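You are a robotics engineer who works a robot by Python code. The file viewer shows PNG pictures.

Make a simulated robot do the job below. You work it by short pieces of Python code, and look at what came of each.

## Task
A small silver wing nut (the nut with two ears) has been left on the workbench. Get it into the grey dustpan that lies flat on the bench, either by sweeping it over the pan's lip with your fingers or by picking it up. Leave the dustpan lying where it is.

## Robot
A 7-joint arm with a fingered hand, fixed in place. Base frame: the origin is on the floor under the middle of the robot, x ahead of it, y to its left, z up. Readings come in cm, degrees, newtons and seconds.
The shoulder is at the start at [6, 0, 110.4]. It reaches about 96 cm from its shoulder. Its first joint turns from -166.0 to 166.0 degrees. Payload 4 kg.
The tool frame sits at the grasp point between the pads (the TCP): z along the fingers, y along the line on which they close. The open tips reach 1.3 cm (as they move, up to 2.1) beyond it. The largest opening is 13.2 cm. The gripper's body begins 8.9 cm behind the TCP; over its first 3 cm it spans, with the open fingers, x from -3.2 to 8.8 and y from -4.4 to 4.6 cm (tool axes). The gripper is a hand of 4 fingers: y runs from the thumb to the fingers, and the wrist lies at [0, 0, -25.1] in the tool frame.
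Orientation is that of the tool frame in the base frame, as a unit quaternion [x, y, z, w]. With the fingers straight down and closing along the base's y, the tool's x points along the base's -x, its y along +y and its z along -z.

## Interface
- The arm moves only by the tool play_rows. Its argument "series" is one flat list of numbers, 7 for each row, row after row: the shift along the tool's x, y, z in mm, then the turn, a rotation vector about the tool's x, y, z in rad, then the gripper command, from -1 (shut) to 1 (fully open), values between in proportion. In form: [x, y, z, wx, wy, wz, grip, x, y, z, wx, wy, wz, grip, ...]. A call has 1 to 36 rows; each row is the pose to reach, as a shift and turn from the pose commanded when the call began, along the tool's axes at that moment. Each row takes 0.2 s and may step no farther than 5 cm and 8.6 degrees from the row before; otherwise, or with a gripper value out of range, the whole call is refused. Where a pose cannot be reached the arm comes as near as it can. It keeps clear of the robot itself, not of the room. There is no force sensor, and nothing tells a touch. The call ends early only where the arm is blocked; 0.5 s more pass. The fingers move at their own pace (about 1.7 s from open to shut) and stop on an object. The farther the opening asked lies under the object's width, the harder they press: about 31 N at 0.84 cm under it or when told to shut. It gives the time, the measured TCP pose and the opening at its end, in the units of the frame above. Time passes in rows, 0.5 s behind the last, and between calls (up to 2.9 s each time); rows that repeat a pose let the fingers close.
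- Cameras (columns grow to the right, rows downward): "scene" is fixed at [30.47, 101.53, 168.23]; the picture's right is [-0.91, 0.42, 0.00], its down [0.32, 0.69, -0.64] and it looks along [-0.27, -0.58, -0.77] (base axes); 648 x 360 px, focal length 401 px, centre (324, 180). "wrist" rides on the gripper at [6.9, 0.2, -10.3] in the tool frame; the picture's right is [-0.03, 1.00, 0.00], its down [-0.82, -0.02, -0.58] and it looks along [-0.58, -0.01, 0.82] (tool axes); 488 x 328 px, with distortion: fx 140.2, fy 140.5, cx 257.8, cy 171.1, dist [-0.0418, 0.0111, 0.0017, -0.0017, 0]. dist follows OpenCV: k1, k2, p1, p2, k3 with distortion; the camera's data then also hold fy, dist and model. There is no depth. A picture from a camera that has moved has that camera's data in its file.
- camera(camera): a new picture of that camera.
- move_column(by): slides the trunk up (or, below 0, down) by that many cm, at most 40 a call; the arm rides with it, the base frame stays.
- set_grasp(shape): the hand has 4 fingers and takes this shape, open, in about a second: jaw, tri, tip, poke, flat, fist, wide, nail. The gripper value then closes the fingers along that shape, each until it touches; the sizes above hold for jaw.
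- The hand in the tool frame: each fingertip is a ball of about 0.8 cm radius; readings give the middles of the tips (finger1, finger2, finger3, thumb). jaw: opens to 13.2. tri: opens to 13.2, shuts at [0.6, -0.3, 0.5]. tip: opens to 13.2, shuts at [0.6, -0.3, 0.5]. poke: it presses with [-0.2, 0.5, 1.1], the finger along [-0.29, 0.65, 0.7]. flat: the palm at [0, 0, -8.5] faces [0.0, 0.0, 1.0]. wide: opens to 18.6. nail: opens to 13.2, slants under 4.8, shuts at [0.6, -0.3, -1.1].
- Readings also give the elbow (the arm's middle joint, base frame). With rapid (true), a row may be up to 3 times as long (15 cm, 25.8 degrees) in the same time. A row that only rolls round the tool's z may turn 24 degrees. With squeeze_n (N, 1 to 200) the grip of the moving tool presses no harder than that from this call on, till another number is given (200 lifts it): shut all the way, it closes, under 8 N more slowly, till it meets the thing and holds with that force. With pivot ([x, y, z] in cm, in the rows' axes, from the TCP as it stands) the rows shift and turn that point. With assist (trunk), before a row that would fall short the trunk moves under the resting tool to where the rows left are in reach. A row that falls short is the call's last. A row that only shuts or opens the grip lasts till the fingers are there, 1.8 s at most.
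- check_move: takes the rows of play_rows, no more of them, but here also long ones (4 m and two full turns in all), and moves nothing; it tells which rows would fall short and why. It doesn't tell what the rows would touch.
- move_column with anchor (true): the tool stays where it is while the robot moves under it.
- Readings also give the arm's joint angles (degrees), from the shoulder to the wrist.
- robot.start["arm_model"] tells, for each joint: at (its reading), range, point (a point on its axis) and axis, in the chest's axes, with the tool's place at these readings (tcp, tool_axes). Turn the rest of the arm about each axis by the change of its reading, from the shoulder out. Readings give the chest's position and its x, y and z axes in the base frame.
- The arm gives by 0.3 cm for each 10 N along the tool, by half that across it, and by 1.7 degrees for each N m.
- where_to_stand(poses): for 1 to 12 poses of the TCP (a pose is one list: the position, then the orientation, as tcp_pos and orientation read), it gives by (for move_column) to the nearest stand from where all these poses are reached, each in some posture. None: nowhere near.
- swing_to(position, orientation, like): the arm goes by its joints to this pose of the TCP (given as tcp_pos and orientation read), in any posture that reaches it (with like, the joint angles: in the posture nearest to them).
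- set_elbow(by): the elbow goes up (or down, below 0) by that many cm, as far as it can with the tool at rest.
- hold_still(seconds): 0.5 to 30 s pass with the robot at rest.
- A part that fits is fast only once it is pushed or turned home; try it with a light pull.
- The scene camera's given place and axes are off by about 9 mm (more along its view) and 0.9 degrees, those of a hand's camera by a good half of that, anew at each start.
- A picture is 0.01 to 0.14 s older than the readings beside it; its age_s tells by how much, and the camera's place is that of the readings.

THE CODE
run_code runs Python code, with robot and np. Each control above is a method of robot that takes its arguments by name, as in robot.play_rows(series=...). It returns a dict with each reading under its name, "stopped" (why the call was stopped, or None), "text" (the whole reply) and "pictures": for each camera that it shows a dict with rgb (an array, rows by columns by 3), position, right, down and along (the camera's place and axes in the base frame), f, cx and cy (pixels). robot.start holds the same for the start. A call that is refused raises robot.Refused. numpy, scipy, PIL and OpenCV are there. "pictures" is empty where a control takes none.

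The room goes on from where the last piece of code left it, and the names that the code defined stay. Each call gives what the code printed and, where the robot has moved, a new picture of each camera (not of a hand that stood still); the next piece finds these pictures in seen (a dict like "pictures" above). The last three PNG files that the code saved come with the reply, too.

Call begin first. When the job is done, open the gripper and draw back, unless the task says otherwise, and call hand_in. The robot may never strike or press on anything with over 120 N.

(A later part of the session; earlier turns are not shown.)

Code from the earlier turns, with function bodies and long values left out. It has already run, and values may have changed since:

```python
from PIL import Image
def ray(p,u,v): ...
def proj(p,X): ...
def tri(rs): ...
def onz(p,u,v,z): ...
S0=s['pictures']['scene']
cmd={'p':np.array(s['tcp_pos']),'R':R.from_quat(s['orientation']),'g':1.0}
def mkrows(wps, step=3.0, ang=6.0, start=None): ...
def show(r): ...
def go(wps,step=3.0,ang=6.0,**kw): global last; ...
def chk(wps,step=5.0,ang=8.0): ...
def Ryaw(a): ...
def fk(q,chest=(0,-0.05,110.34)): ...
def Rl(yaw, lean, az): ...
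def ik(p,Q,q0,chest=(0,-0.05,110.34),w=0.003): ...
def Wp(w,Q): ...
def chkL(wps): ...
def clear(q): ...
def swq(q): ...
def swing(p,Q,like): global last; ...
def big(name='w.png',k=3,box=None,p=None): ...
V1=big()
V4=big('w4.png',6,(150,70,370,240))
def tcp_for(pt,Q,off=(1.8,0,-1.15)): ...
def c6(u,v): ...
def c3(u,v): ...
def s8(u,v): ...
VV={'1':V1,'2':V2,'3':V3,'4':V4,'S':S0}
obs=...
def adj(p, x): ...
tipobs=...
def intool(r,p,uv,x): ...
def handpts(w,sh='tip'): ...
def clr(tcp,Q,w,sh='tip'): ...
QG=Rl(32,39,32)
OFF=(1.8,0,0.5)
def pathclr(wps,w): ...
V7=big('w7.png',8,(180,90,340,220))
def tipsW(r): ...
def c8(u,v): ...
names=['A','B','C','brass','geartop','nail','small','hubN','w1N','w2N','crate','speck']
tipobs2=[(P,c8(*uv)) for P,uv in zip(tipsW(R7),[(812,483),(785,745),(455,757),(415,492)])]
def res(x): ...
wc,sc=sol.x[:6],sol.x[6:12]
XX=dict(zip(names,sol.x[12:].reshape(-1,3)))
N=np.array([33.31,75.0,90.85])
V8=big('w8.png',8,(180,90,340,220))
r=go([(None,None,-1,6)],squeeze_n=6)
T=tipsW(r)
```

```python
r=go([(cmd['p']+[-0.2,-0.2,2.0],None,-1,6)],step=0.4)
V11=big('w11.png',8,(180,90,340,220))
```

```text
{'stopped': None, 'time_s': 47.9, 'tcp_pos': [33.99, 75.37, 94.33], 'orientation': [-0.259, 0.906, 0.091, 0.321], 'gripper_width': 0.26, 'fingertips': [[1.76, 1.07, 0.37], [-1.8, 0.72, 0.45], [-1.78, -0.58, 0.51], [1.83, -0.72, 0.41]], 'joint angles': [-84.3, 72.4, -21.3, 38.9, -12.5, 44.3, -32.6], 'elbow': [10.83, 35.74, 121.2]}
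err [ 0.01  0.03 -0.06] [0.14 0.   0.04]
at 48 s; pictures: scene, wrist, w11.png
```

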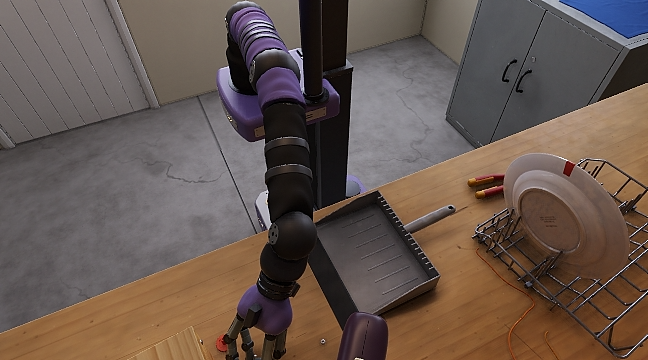

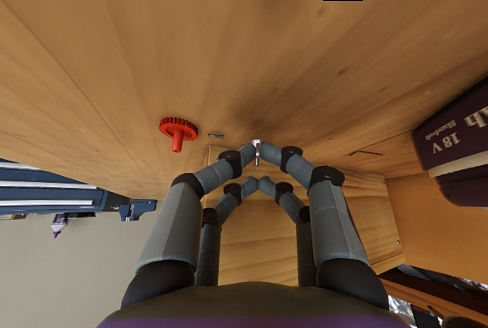

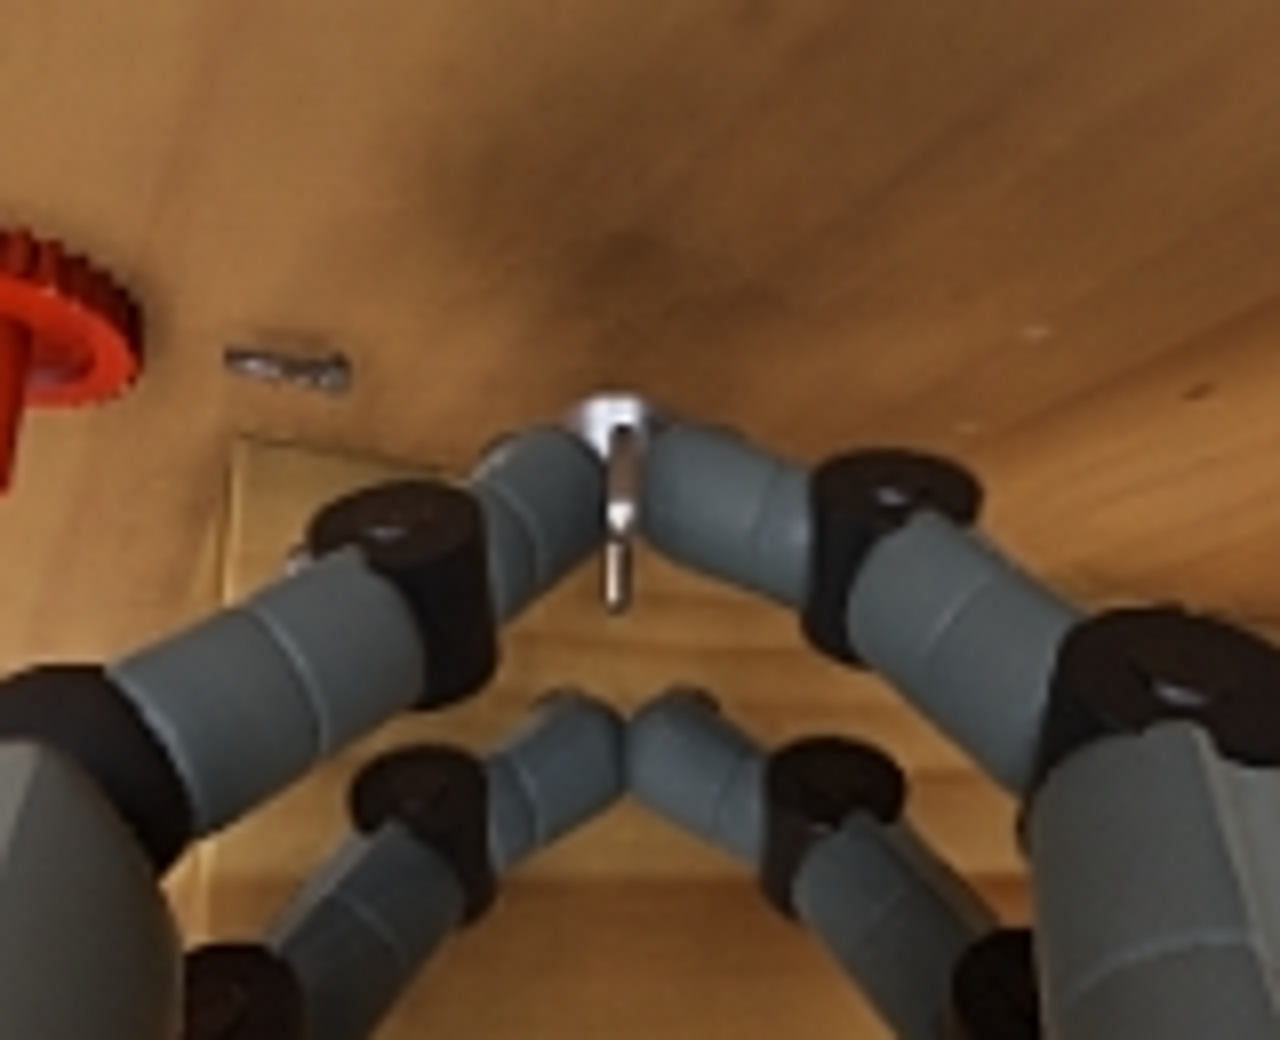

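```python
Q1=Rl(55,22,55);Q2=Rl(70,18,70)
w=[(tcp_for([32,73.5,94],QG,OFF),QG,-1),(tcp_for([28.5,68,94.5],QG,OFF),QG,-1),(tcp_for([21,63.5,94.5],Q1,OFF),Q1,-1)]
print(pathclr(w,1.0));chk(w+[(tcp_for([3,63,94.5],Q2,OFF),Q2,-1),(tcp_for([3,63,91.4],Q2,OFF),Q2,-1)],3,6)
for n,(u,v) in dict(l1=(886,706),l2=(1030,990),i1=(940,680),i2=(1075,935),b1=(1130,610),b2=(1290,840)).items():
    print(n,onz(adj(S0,sc),*c3(u,v),90.2).round(1))
r=go(w,step=1.0,ang=2.5)
V12=big('w12.png',8,(180,90,340,220))
```

```text
[2.16 4.   3.02]
every row is in reach
fingertips at the last pose, as now bent (base frame): [[2.0, 63.3, 91.5], [3.5, 66.4, 92.5], [4.7, 66.0, 92.5], [3.6, 62.7, 91.5]]
l1 [15.4 52.3 90.2]
l2 [15.4 76.1 90.2]
i1 [10.8 51.9 90.2]
i2 [11.  74.2 90.2]
b1 [-5.8 52.4 90.2]
b2 [-5.7 74.6 90.2]
{'stopped': None, 'time_s': 52.7, 'tcp_pos': [21.93, 64.76, 95.66], 'orientation': [-0.454, 0.87, 0.089, 0.168], 'gripper_width': 0.26, 'fingertips': [[1.76, 1.07, 0.37], [-1.8, 0.72, 0.45], [-1.78, -0.58, 0.51], [1.83, -0.72, 0.41]], 'joint angles': [-80.7, 46.5, -1.9, 80.9, -13.7, 33.3, -55.4], 'elbow': [11.25, 29.01, 136.16]}
err [0.08 0.05 0.02] [-0.18  0.07 -0.08]
at 53 s; pictures: scene, wrist, w12.png
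```

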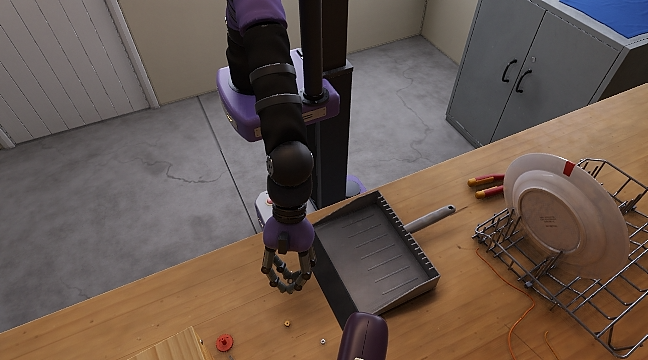

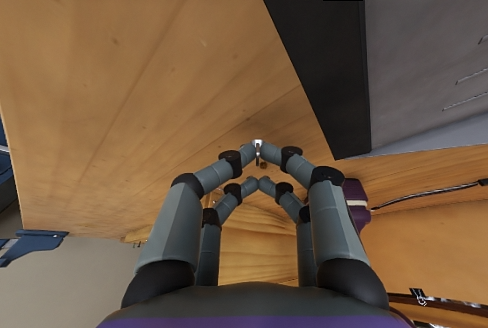

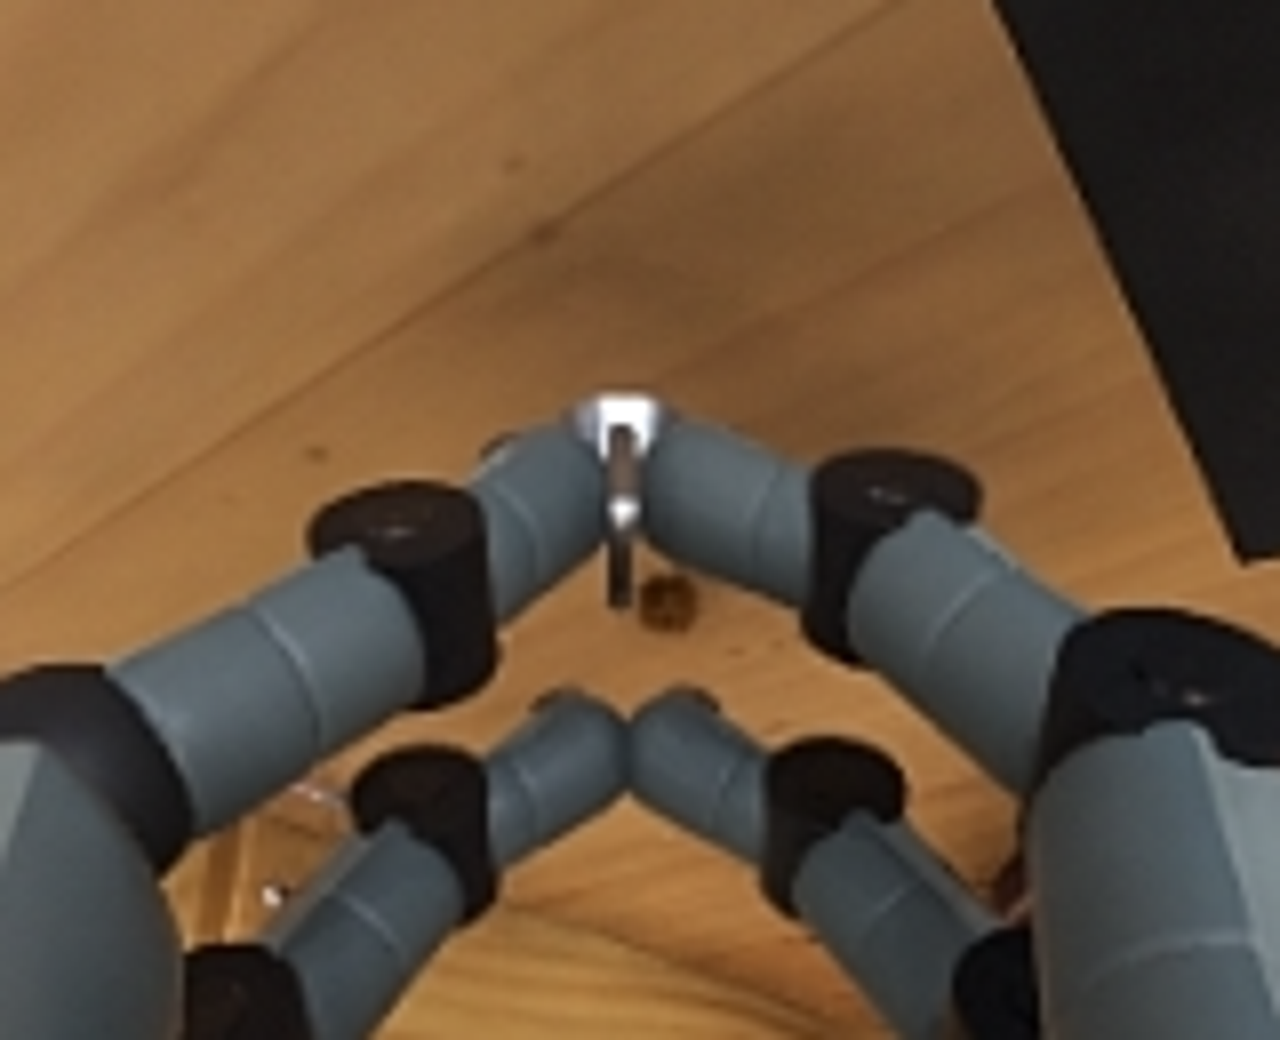

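```python
r=go([(tcp_for([9,63.5,94.5],Q2,OFF),Q2,-1)],step=1.2,ang=2.5)
V13=big('w13.png',3)
r=go([(tcp_for([2.5,63.5,94],Q2,OFF),Q2,-1)],step=1.0,ang=2.5)
V14=big('w14.png',3)
```

```text
{'stopped': None, 'time_s': 55.4, 'tcp_pos': [9.5, 64.91, 95.54], 'orientation': [-0.566, 0.81, 0.089, 0.127], 'gripper_width': 0.26, 'fingertips': [[1.76, 1.07, 0.37], [-1.8, 0.72, 0.45], [-1.78, -0.58, 0.51], [1.83, -0.72, 0.41]], 'joint angles': [-86.9, 45.7, 3.6, 81.4, -13.9, 36.8, -60.9], 'elbow': [7.16, 28.89, 136.43]}
err [-0.03 -0.05  0.01] [0.01 0.16 0.11]
{'stopped': None, 'time_s': 57.3, 'tcp_pos': [2.93, 64.98, 94.96], 'orientation': [-0.566, 0.809, 0.089, 0.127], 'gripper_width': 0.26, 'fingertips': [[1.76, 1.07, 0.37], [-1.8, 0.72, 0.45], [-1.78, -0.58, 0.51], [1.83, -0.72, 0.41]], 'joint angles': [-94.2, 46.6, 2.2, 80.8, -15.2, 37.3, -53.5], 'elbow': [3.83, 29.47, 135.91]}
err [-0.1   0.02 -0.07] [0.   0.15 0.04]
at 57 s; pictures: scene, wrist, w13.png, w14.png
```

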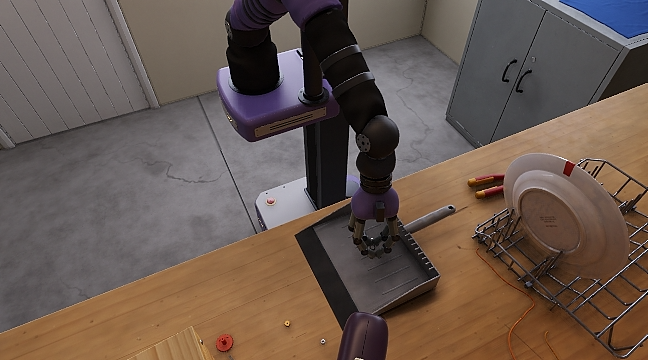

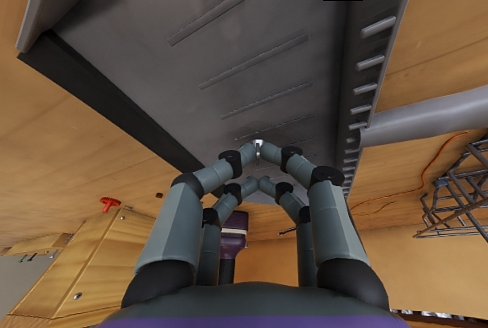

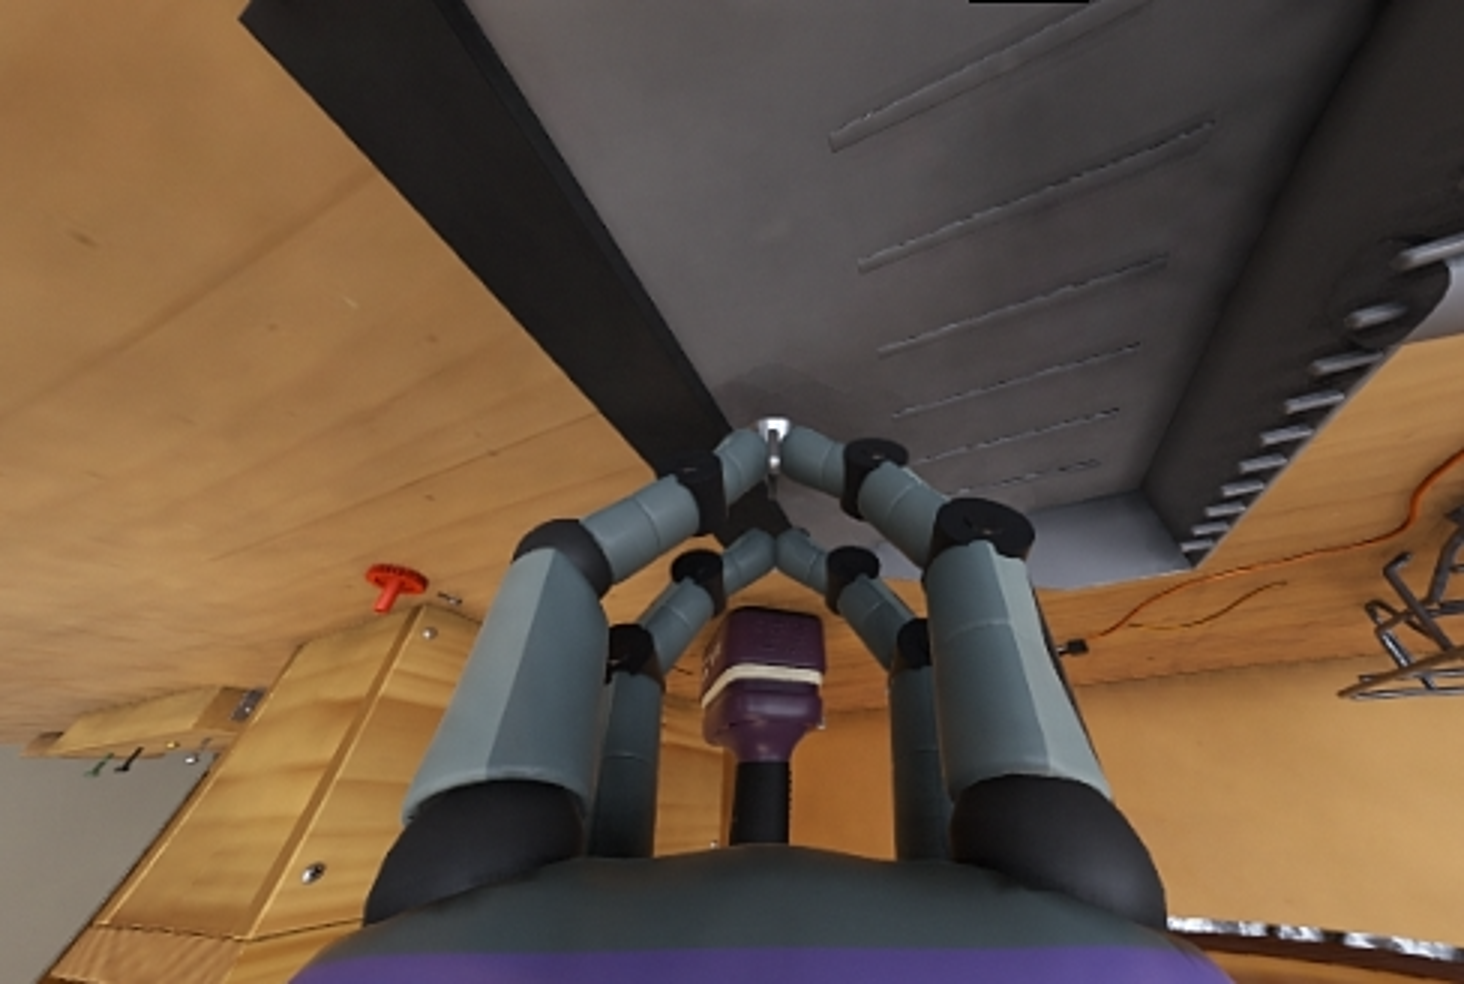

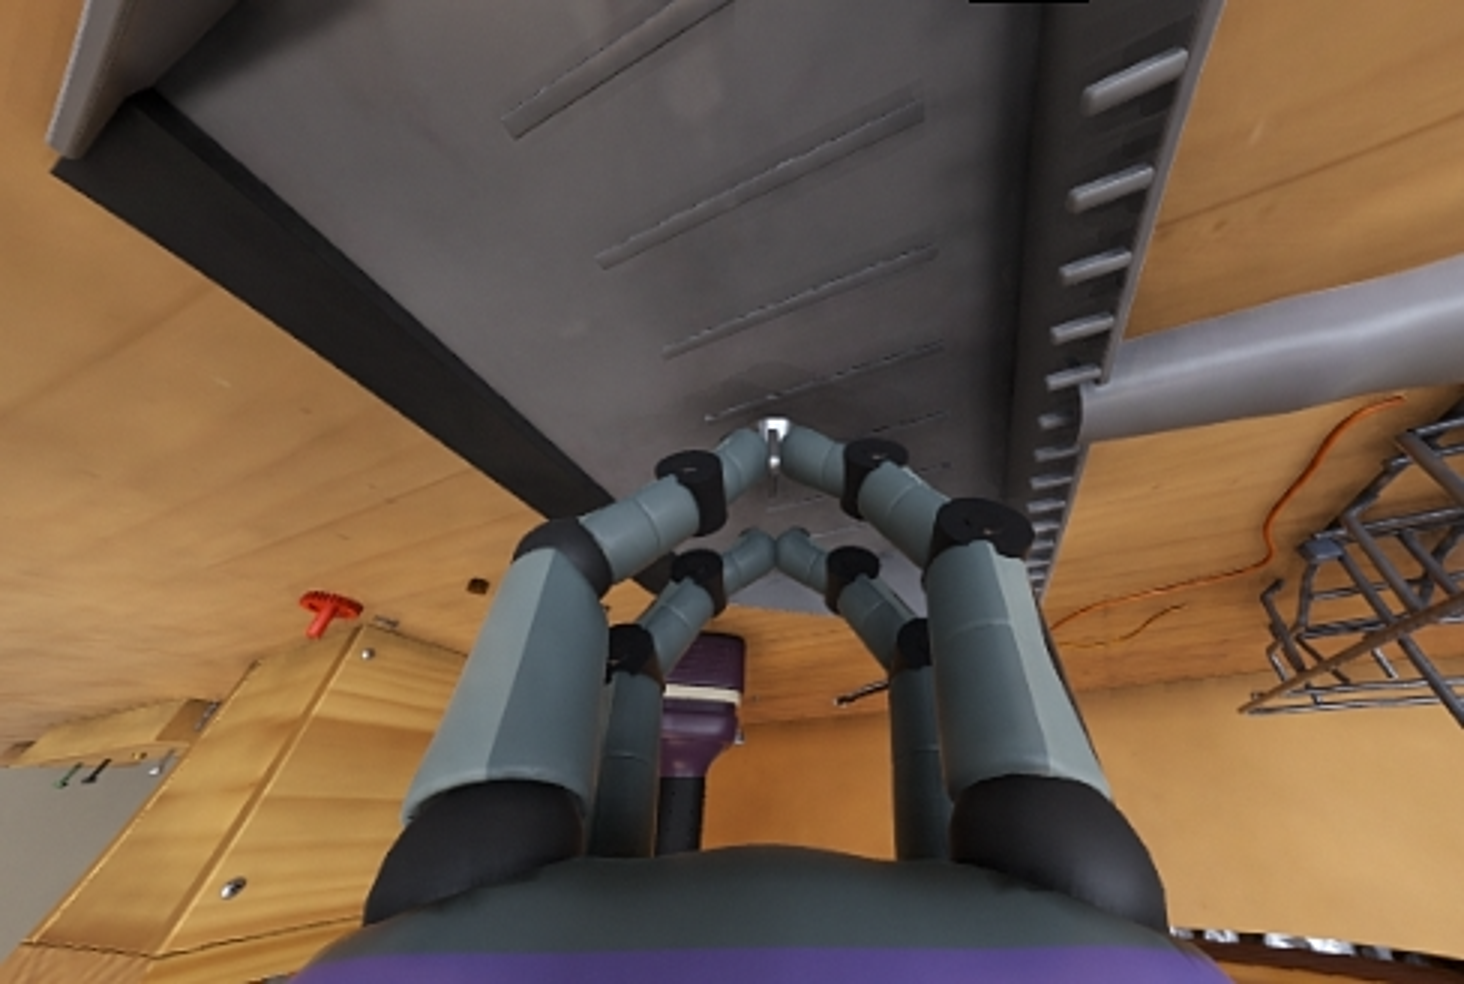

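```python
for a,b in (((835,143),(511,128)),((863,266),(601,262)),((1213,125),(922,110)),((882,353),(667,353)),((1165,261),(935,252)),((240,18),(51,171))):
    X,e=tri([ray(adj(V13,wc),*c3(*a)),ray(adj(V14,wc),*c3(*b))]);print(X.round(2),np.round(e,2))
print('wall top',tri([ray(adj(V13,wc),*c3(1195,567)),ray(adj(S0,sc),*c3(1320,826)),ray(adj(V1,wc),*c3(1166,470))]))
print('near wall top',tri([ray(adj(S0,sc),*c3(1135,572)),ray(adj(V1,wc),*c3(1221,147))]))
```

```text
[ 4.54 56.37 93.02] [1.34 1.34]
[ 4.62 58.75 92.95] [1.26 1.26]
[-2.46 58.92 92.39] [1.3 1.3]
[ 4.69 61.4  92.54] [1.17 1.17]
[-2.73 61.96 91.63] [1.26 1.26]
[15.32 52.13 90.52] [0.02 0.02]
wall top (array([-5.90088556, 76.118251  , 94.72672523]), [np.float64(0.13246986351485665), np.float64(0.06996324823845944), np.float64(0.15398435141350234)])
near wall top (array([-5.95692018, 52.09159408, 94.54614551]), [np.float64(0.03987418996801399), np.float64(0.039874189968018336)])
at 57 s; pictures: none, as the robot has not moved
```

```python
zs=[]
for a,b in (((835,143),(601,262)),((863,266),(667,353)),((1213,125),(935,252)),((882,353),(708,418)),((1165,261),(942,348))):
    X,e=tri([ray(adj(V13,wc),*c3(*a)),ray(adj(V14,wc),*c3(*b))]);print(X.round(2),np.round(e,2));zs.append(X[2])
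print(np.mean(zs))
r=go([(tcp_for([2.8,63.5,92.3],Q2,OFF),Q2,-1,4)],step=0.5)
V15=big('w15.png',8,(180,90,340,220))
```

```text
[ 4.96 58.08 90.88] [0.03 0.03]
[ 4.93 61.1  90.65] [0. 0.]
[-3.24 60.98 90.78] [0.07 0.07]
[ 4.94 63.89 90.8 ] [0.06 0.06]
[-3.22 64.01 90.75] [0.04 0.04]
90.77000371919415
{'stopped': None, 'time_s': 58.4, 'tcp_pos': [3.34, 65.03, 93.21], 'orientation': [-0.566, 0.809, 0.089, 0.127], 'gripper_width': 0.26, 'fingertips': [[1.76, 1.07, 0.37], [-1.8, 0.72, 0.45], [-1.78, -0.58, 0.51], [1.83, -0.72, 0.41]], 'joint angles': [-94.0, 48.1, 2.1, 81.1, -15.6, 35.6, -53.3], 'elbow': [3.64, 30.22, 135.1]}
err [ 0.01  0.07 -0.12] [0.   0.15 0.04]
at 58 s; pictures: scene, wrist, w15.png
```

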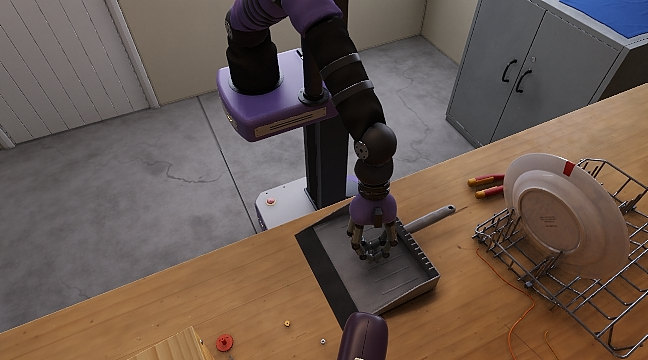

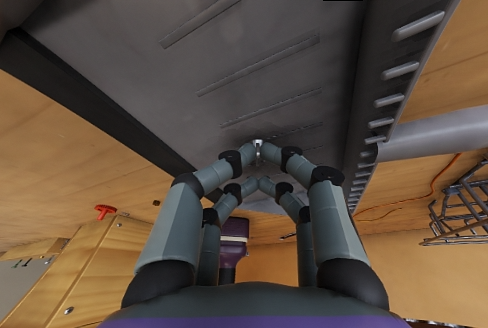

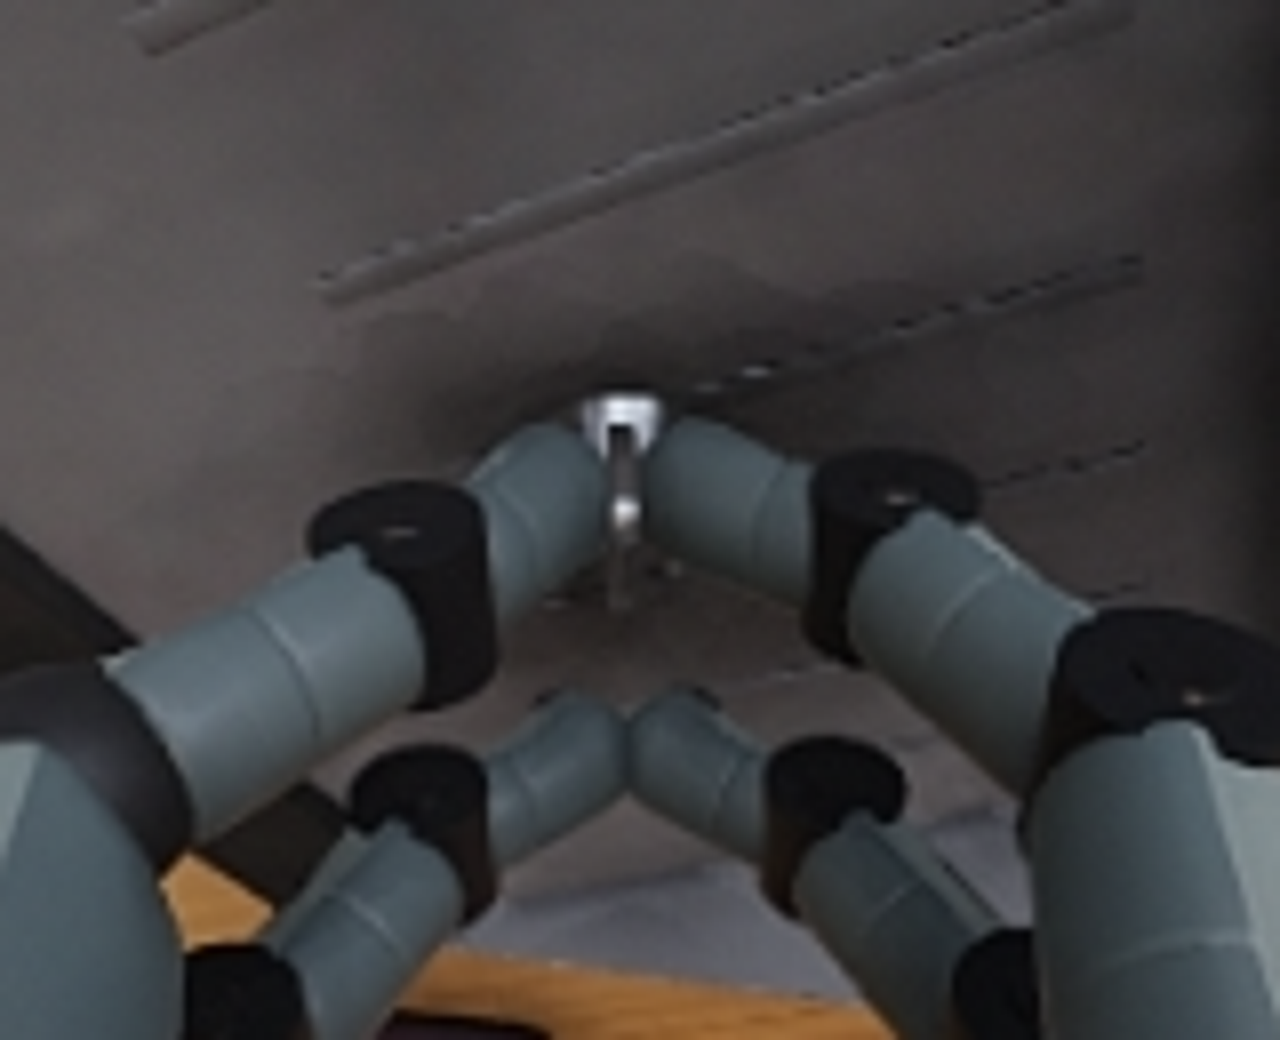

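```python
r=go([(tcp_for([2.8,63.5,92.0],Q2,OFF),Q2,-1,3)],step=0.5)
r=go([(None,None,-0.85,2),(None,None,-0.7,2),(None,None,-0.5,3)])
V16=big('w16.png',8,(180,90,340,220))
r=go([(cmd['p']+[0,0,6],None,-0.5)],step=1.0)
V17=big('w17.png',4,(120,40,400,250))
```

```text
{'stopped': None, 'time_s': 59.3, 'tcp_pos': [3.35, 64.89, 93.0], 'orientation': [-0.566, 0.809, 0.089, 0.127], 'gripper_width': 0.27, 'fingertips': [[1.76, 1.07, 0.37], [-1.8, 0.72, 0.45], [-1.78, -0.58, 0.51], [1.83, -0.72, 0.41]], 'joint angles': [-93.9, 48.4, 2.1, 81.2, -15.6, 35.3, -53.2], 'elbow': [3.84, 29.83, 135.18]}
err [ 0.02 -0.07 -0.03] [0.   0.15 0.04]
{'stopped': None, 'time_s': 62.1, 'tcp_pos': [3.34, 64.9, 93.01], 'orientation': [-0.566, 0.809, 0.089, 0.127], 'gripper_width': 3.25, 'fingertips': [[1.8, 2.45, 0.62], [-1.81, 2.43, 0.5], [-1.81, -2.36, 0.51], [1.73, -2.49, 0.45]], 'joint angles': [-93.9, 48.4, 2.1, 81.2, -15.6, 35.2, -53.2], 'elbow': [3.84, 29.83, 135.18]}
err [ 0.01 -0.06 -0.02] [0.   0.15 0.04]
{'stopped': None, 'time_s': 63.7, 'tcp_pos': [3.38, 64.98, 98.93], 'orientation': [-0.566, 0.809, 0.089, 0.127], 'gripper_width': 3.25, 'fingertips': [[1.8, 2.45, 0.62], [-1.81, 2.43, 0.5], [-1.81, -2.36, 0.51], [1.73, -2.49, 0.45]], 'joint angles': [-94.2, 43.4, 1.7, 79.3, -13.0, 41.8, -56.1], 'elbow': [4.1, 27.97, 137.6]}
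err [ 0.05  0.02 -0.1 ] [0.   0.15 0.04]
at 64 s; pictures: scene, wrist, w16.png, w17.png
```

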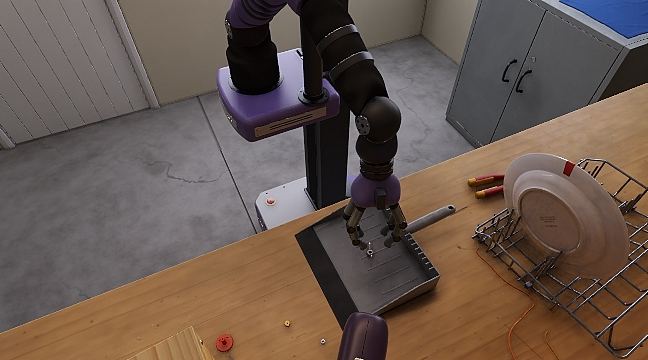

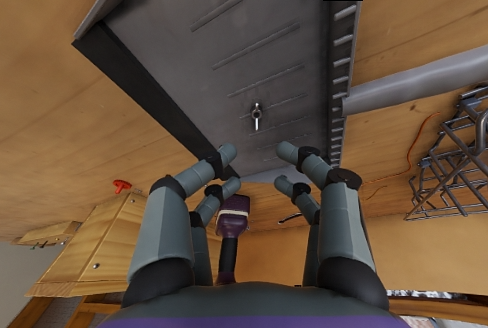

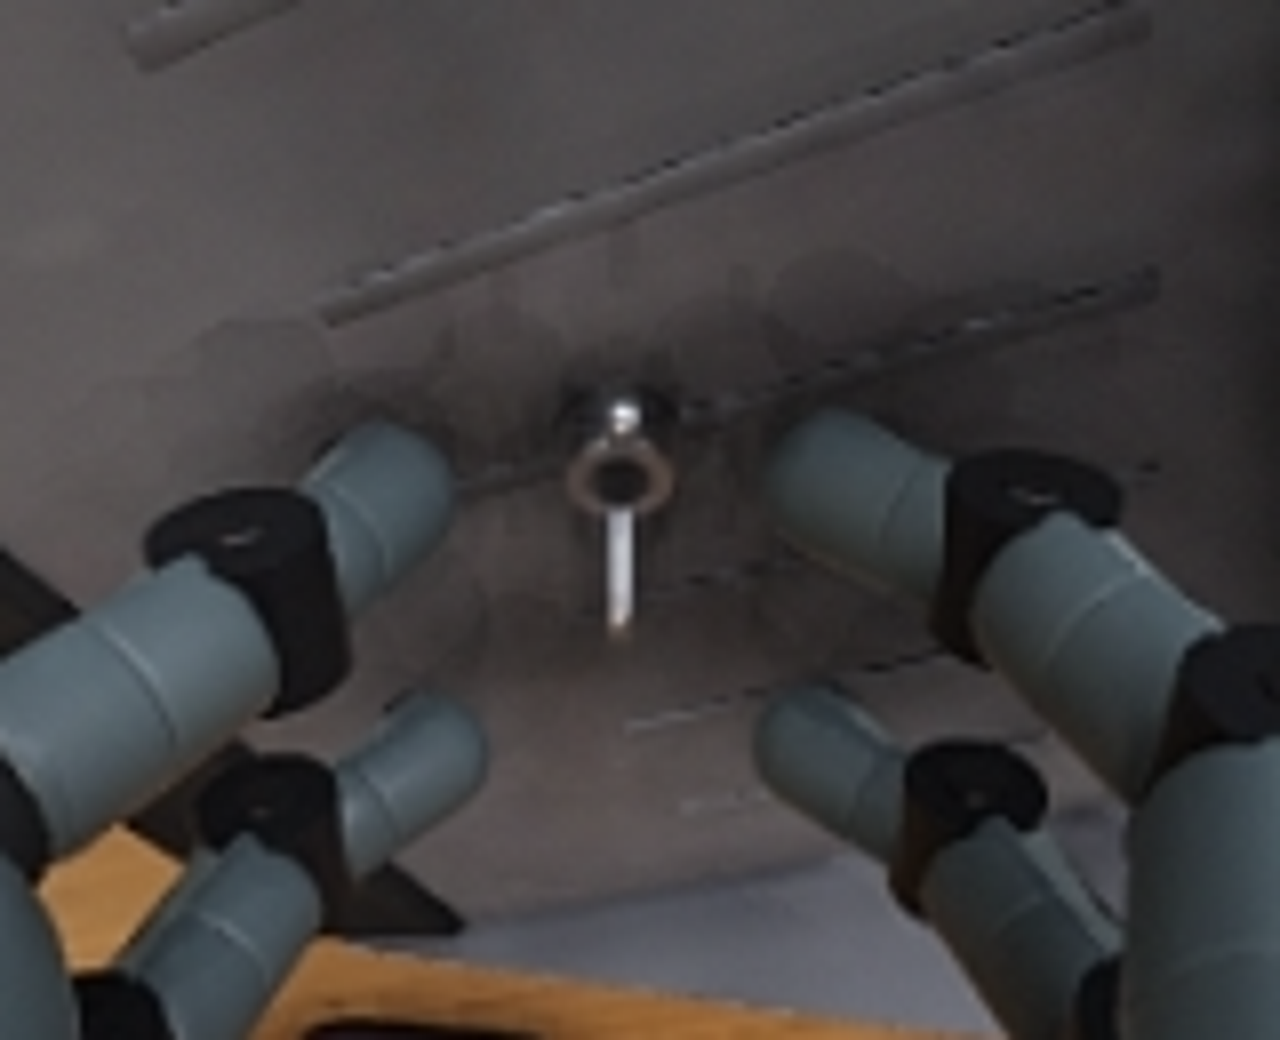

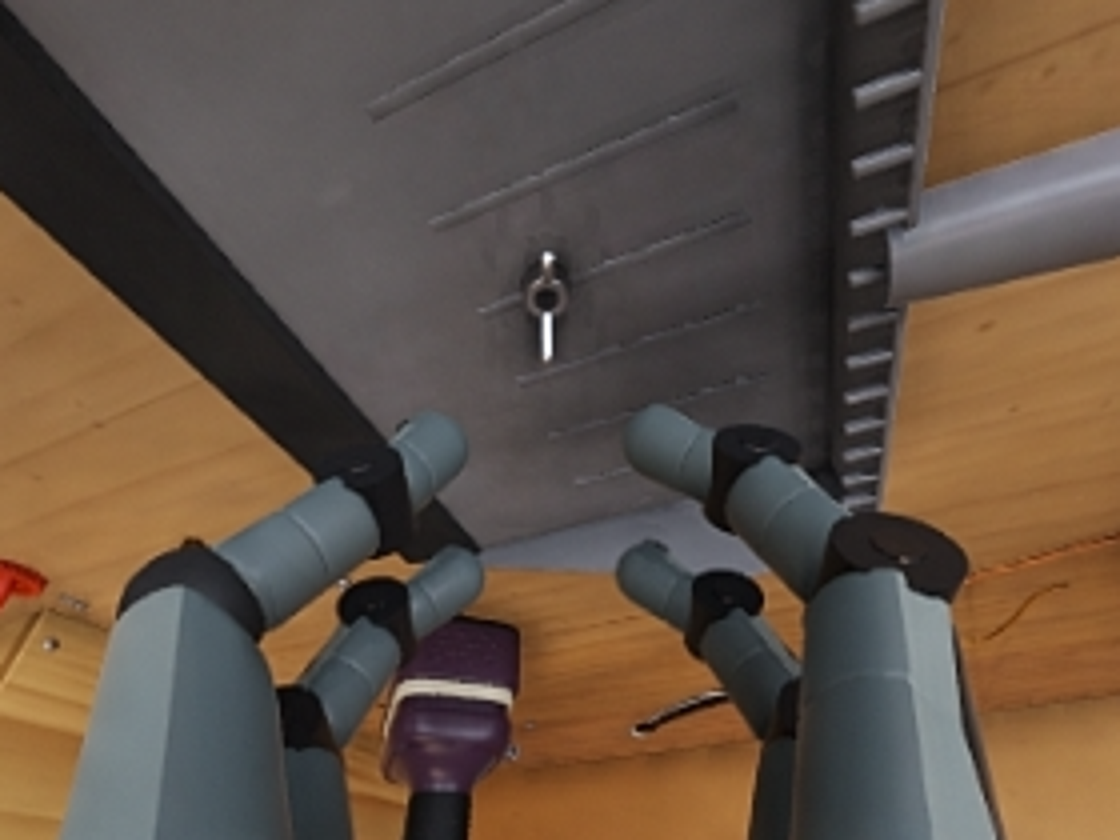

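```python
Q3=Rl(70,5,70)
w=[([6,60,108],Rl(70,12,70),1),([20,48,118],Q3,1)]
chk(w);r=go(w,step=2.5)
robot.hold_still(seconds=3)
S=robot.camera(camera='scene')['pictures']['scene']
a=Image.fromarray(np.vstack([S0['rgb'][170:,150:560],S['rgb'][170:,150:560]]));a.resize((a.width*3,a.height*3),Image.BICUBIC).save('final.png')
V18=big('w18.png',3)
```

```text
every row is in reach
fingertips at the last pose, as now bent (base frame): [[17.1, 47.2, 117.2], [18.4, 50.5, 117.6], [22.9, 48.9, 117.6], [21.7, 45.5, 117.3]]
{'stopped': None, 'time_s': 67.0, 'tcp_pos': [20.02, 47.99, 118.11], 'orientation': [-0.574, 0.817, 0.028, 0.035], 'gripper_width': 13.13, 'fingertips': [[1.85, 7.45, 0.48], [-1.79, 7.38, 0.53], [-1.76, -7.38, 0.46], [1.73, -7.38, 0.55]], 'joint angles': [-68.6, 17.7, 6.7, 86.4, -2.3, 70.9, -84.5], 'elbow': [10.92, 14.0, 147.38]}
err [ 0.02 -0.01  0.11] [-0.34 -0.13 -0.17]
at 70 s; pictures: scene, wrist, final.png, w18.png
```

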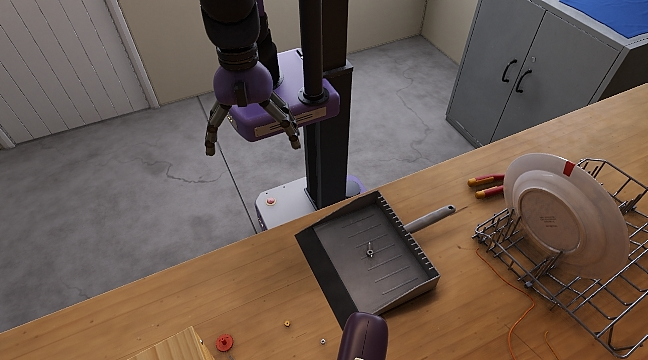

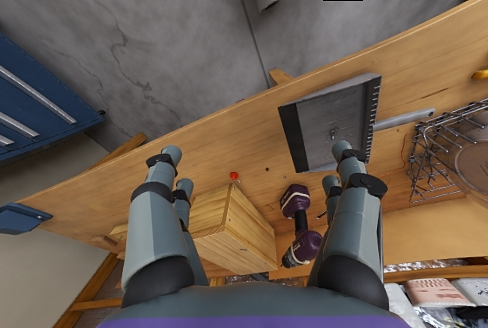

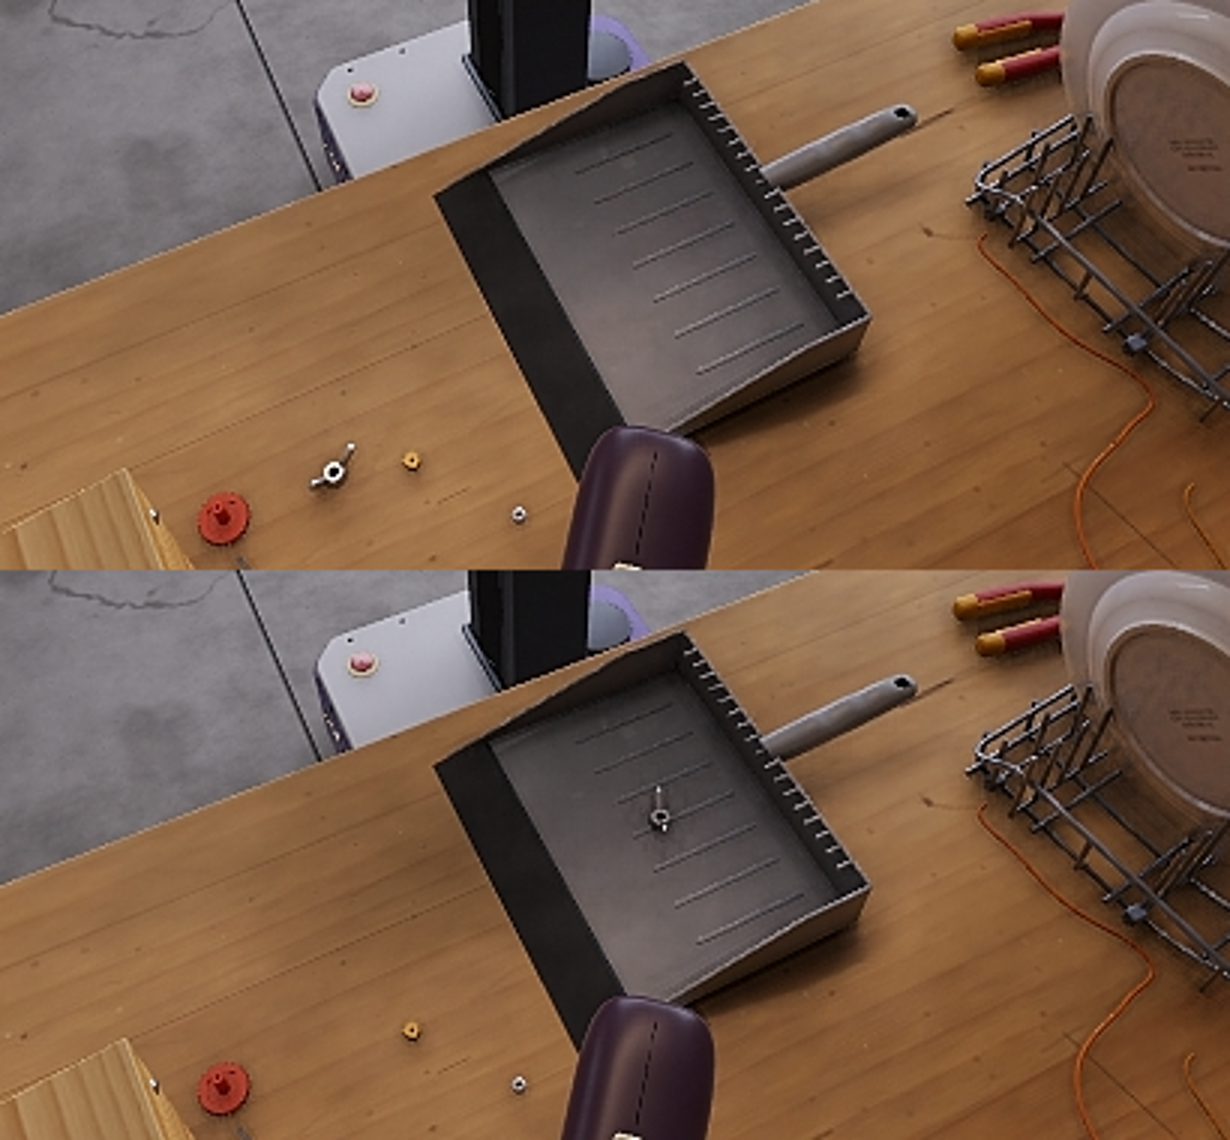

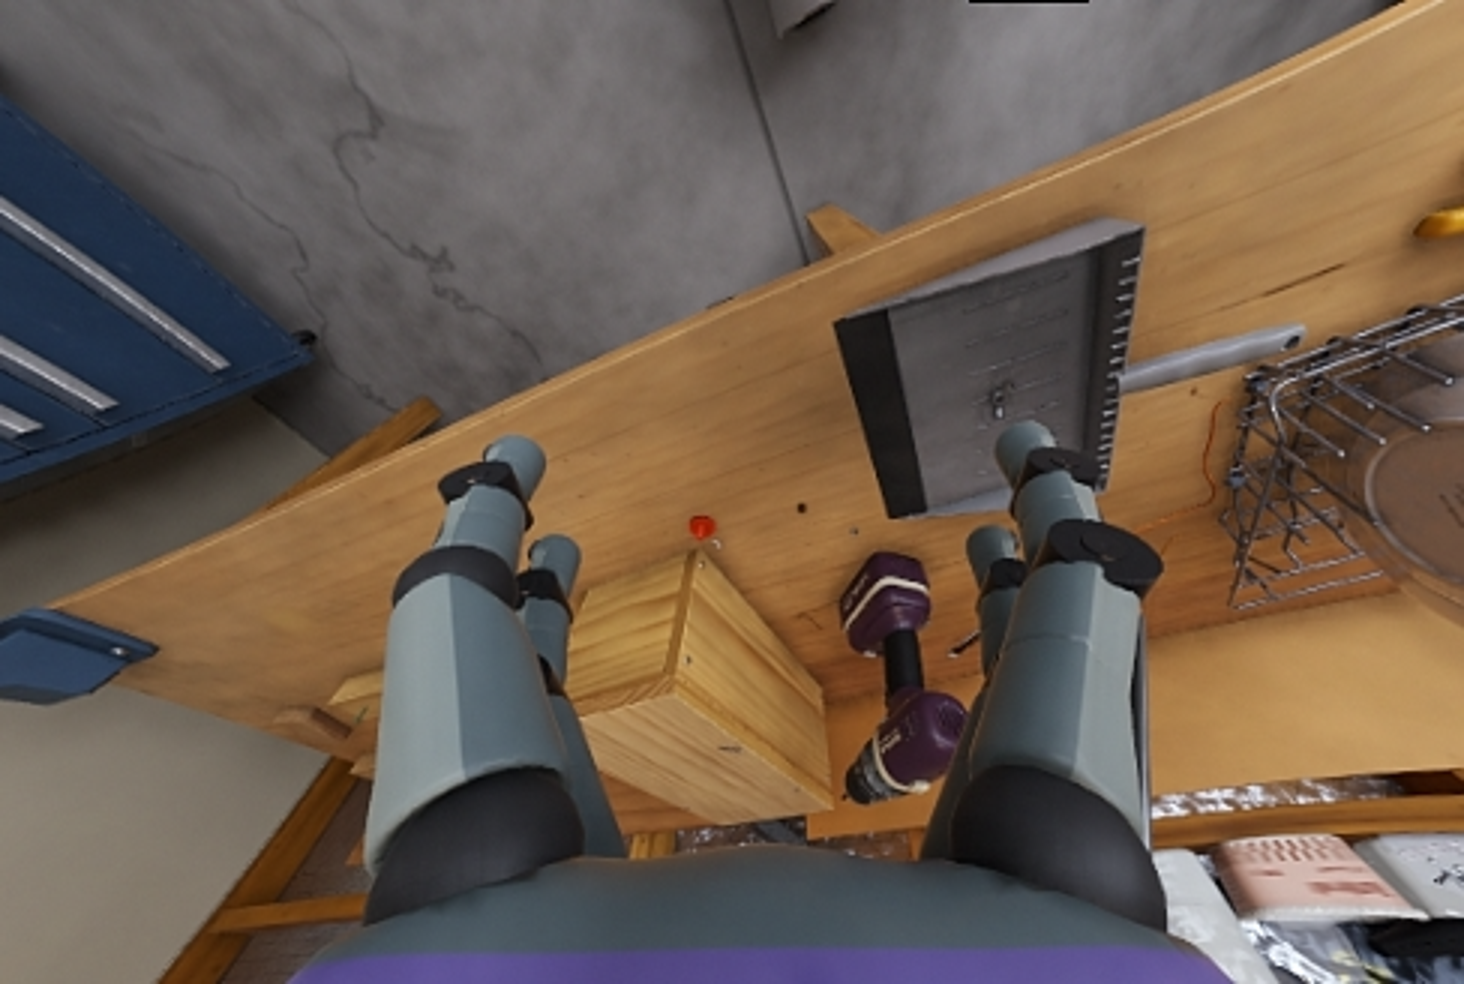

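Request:
hand_in()

```text
Handed in.
```

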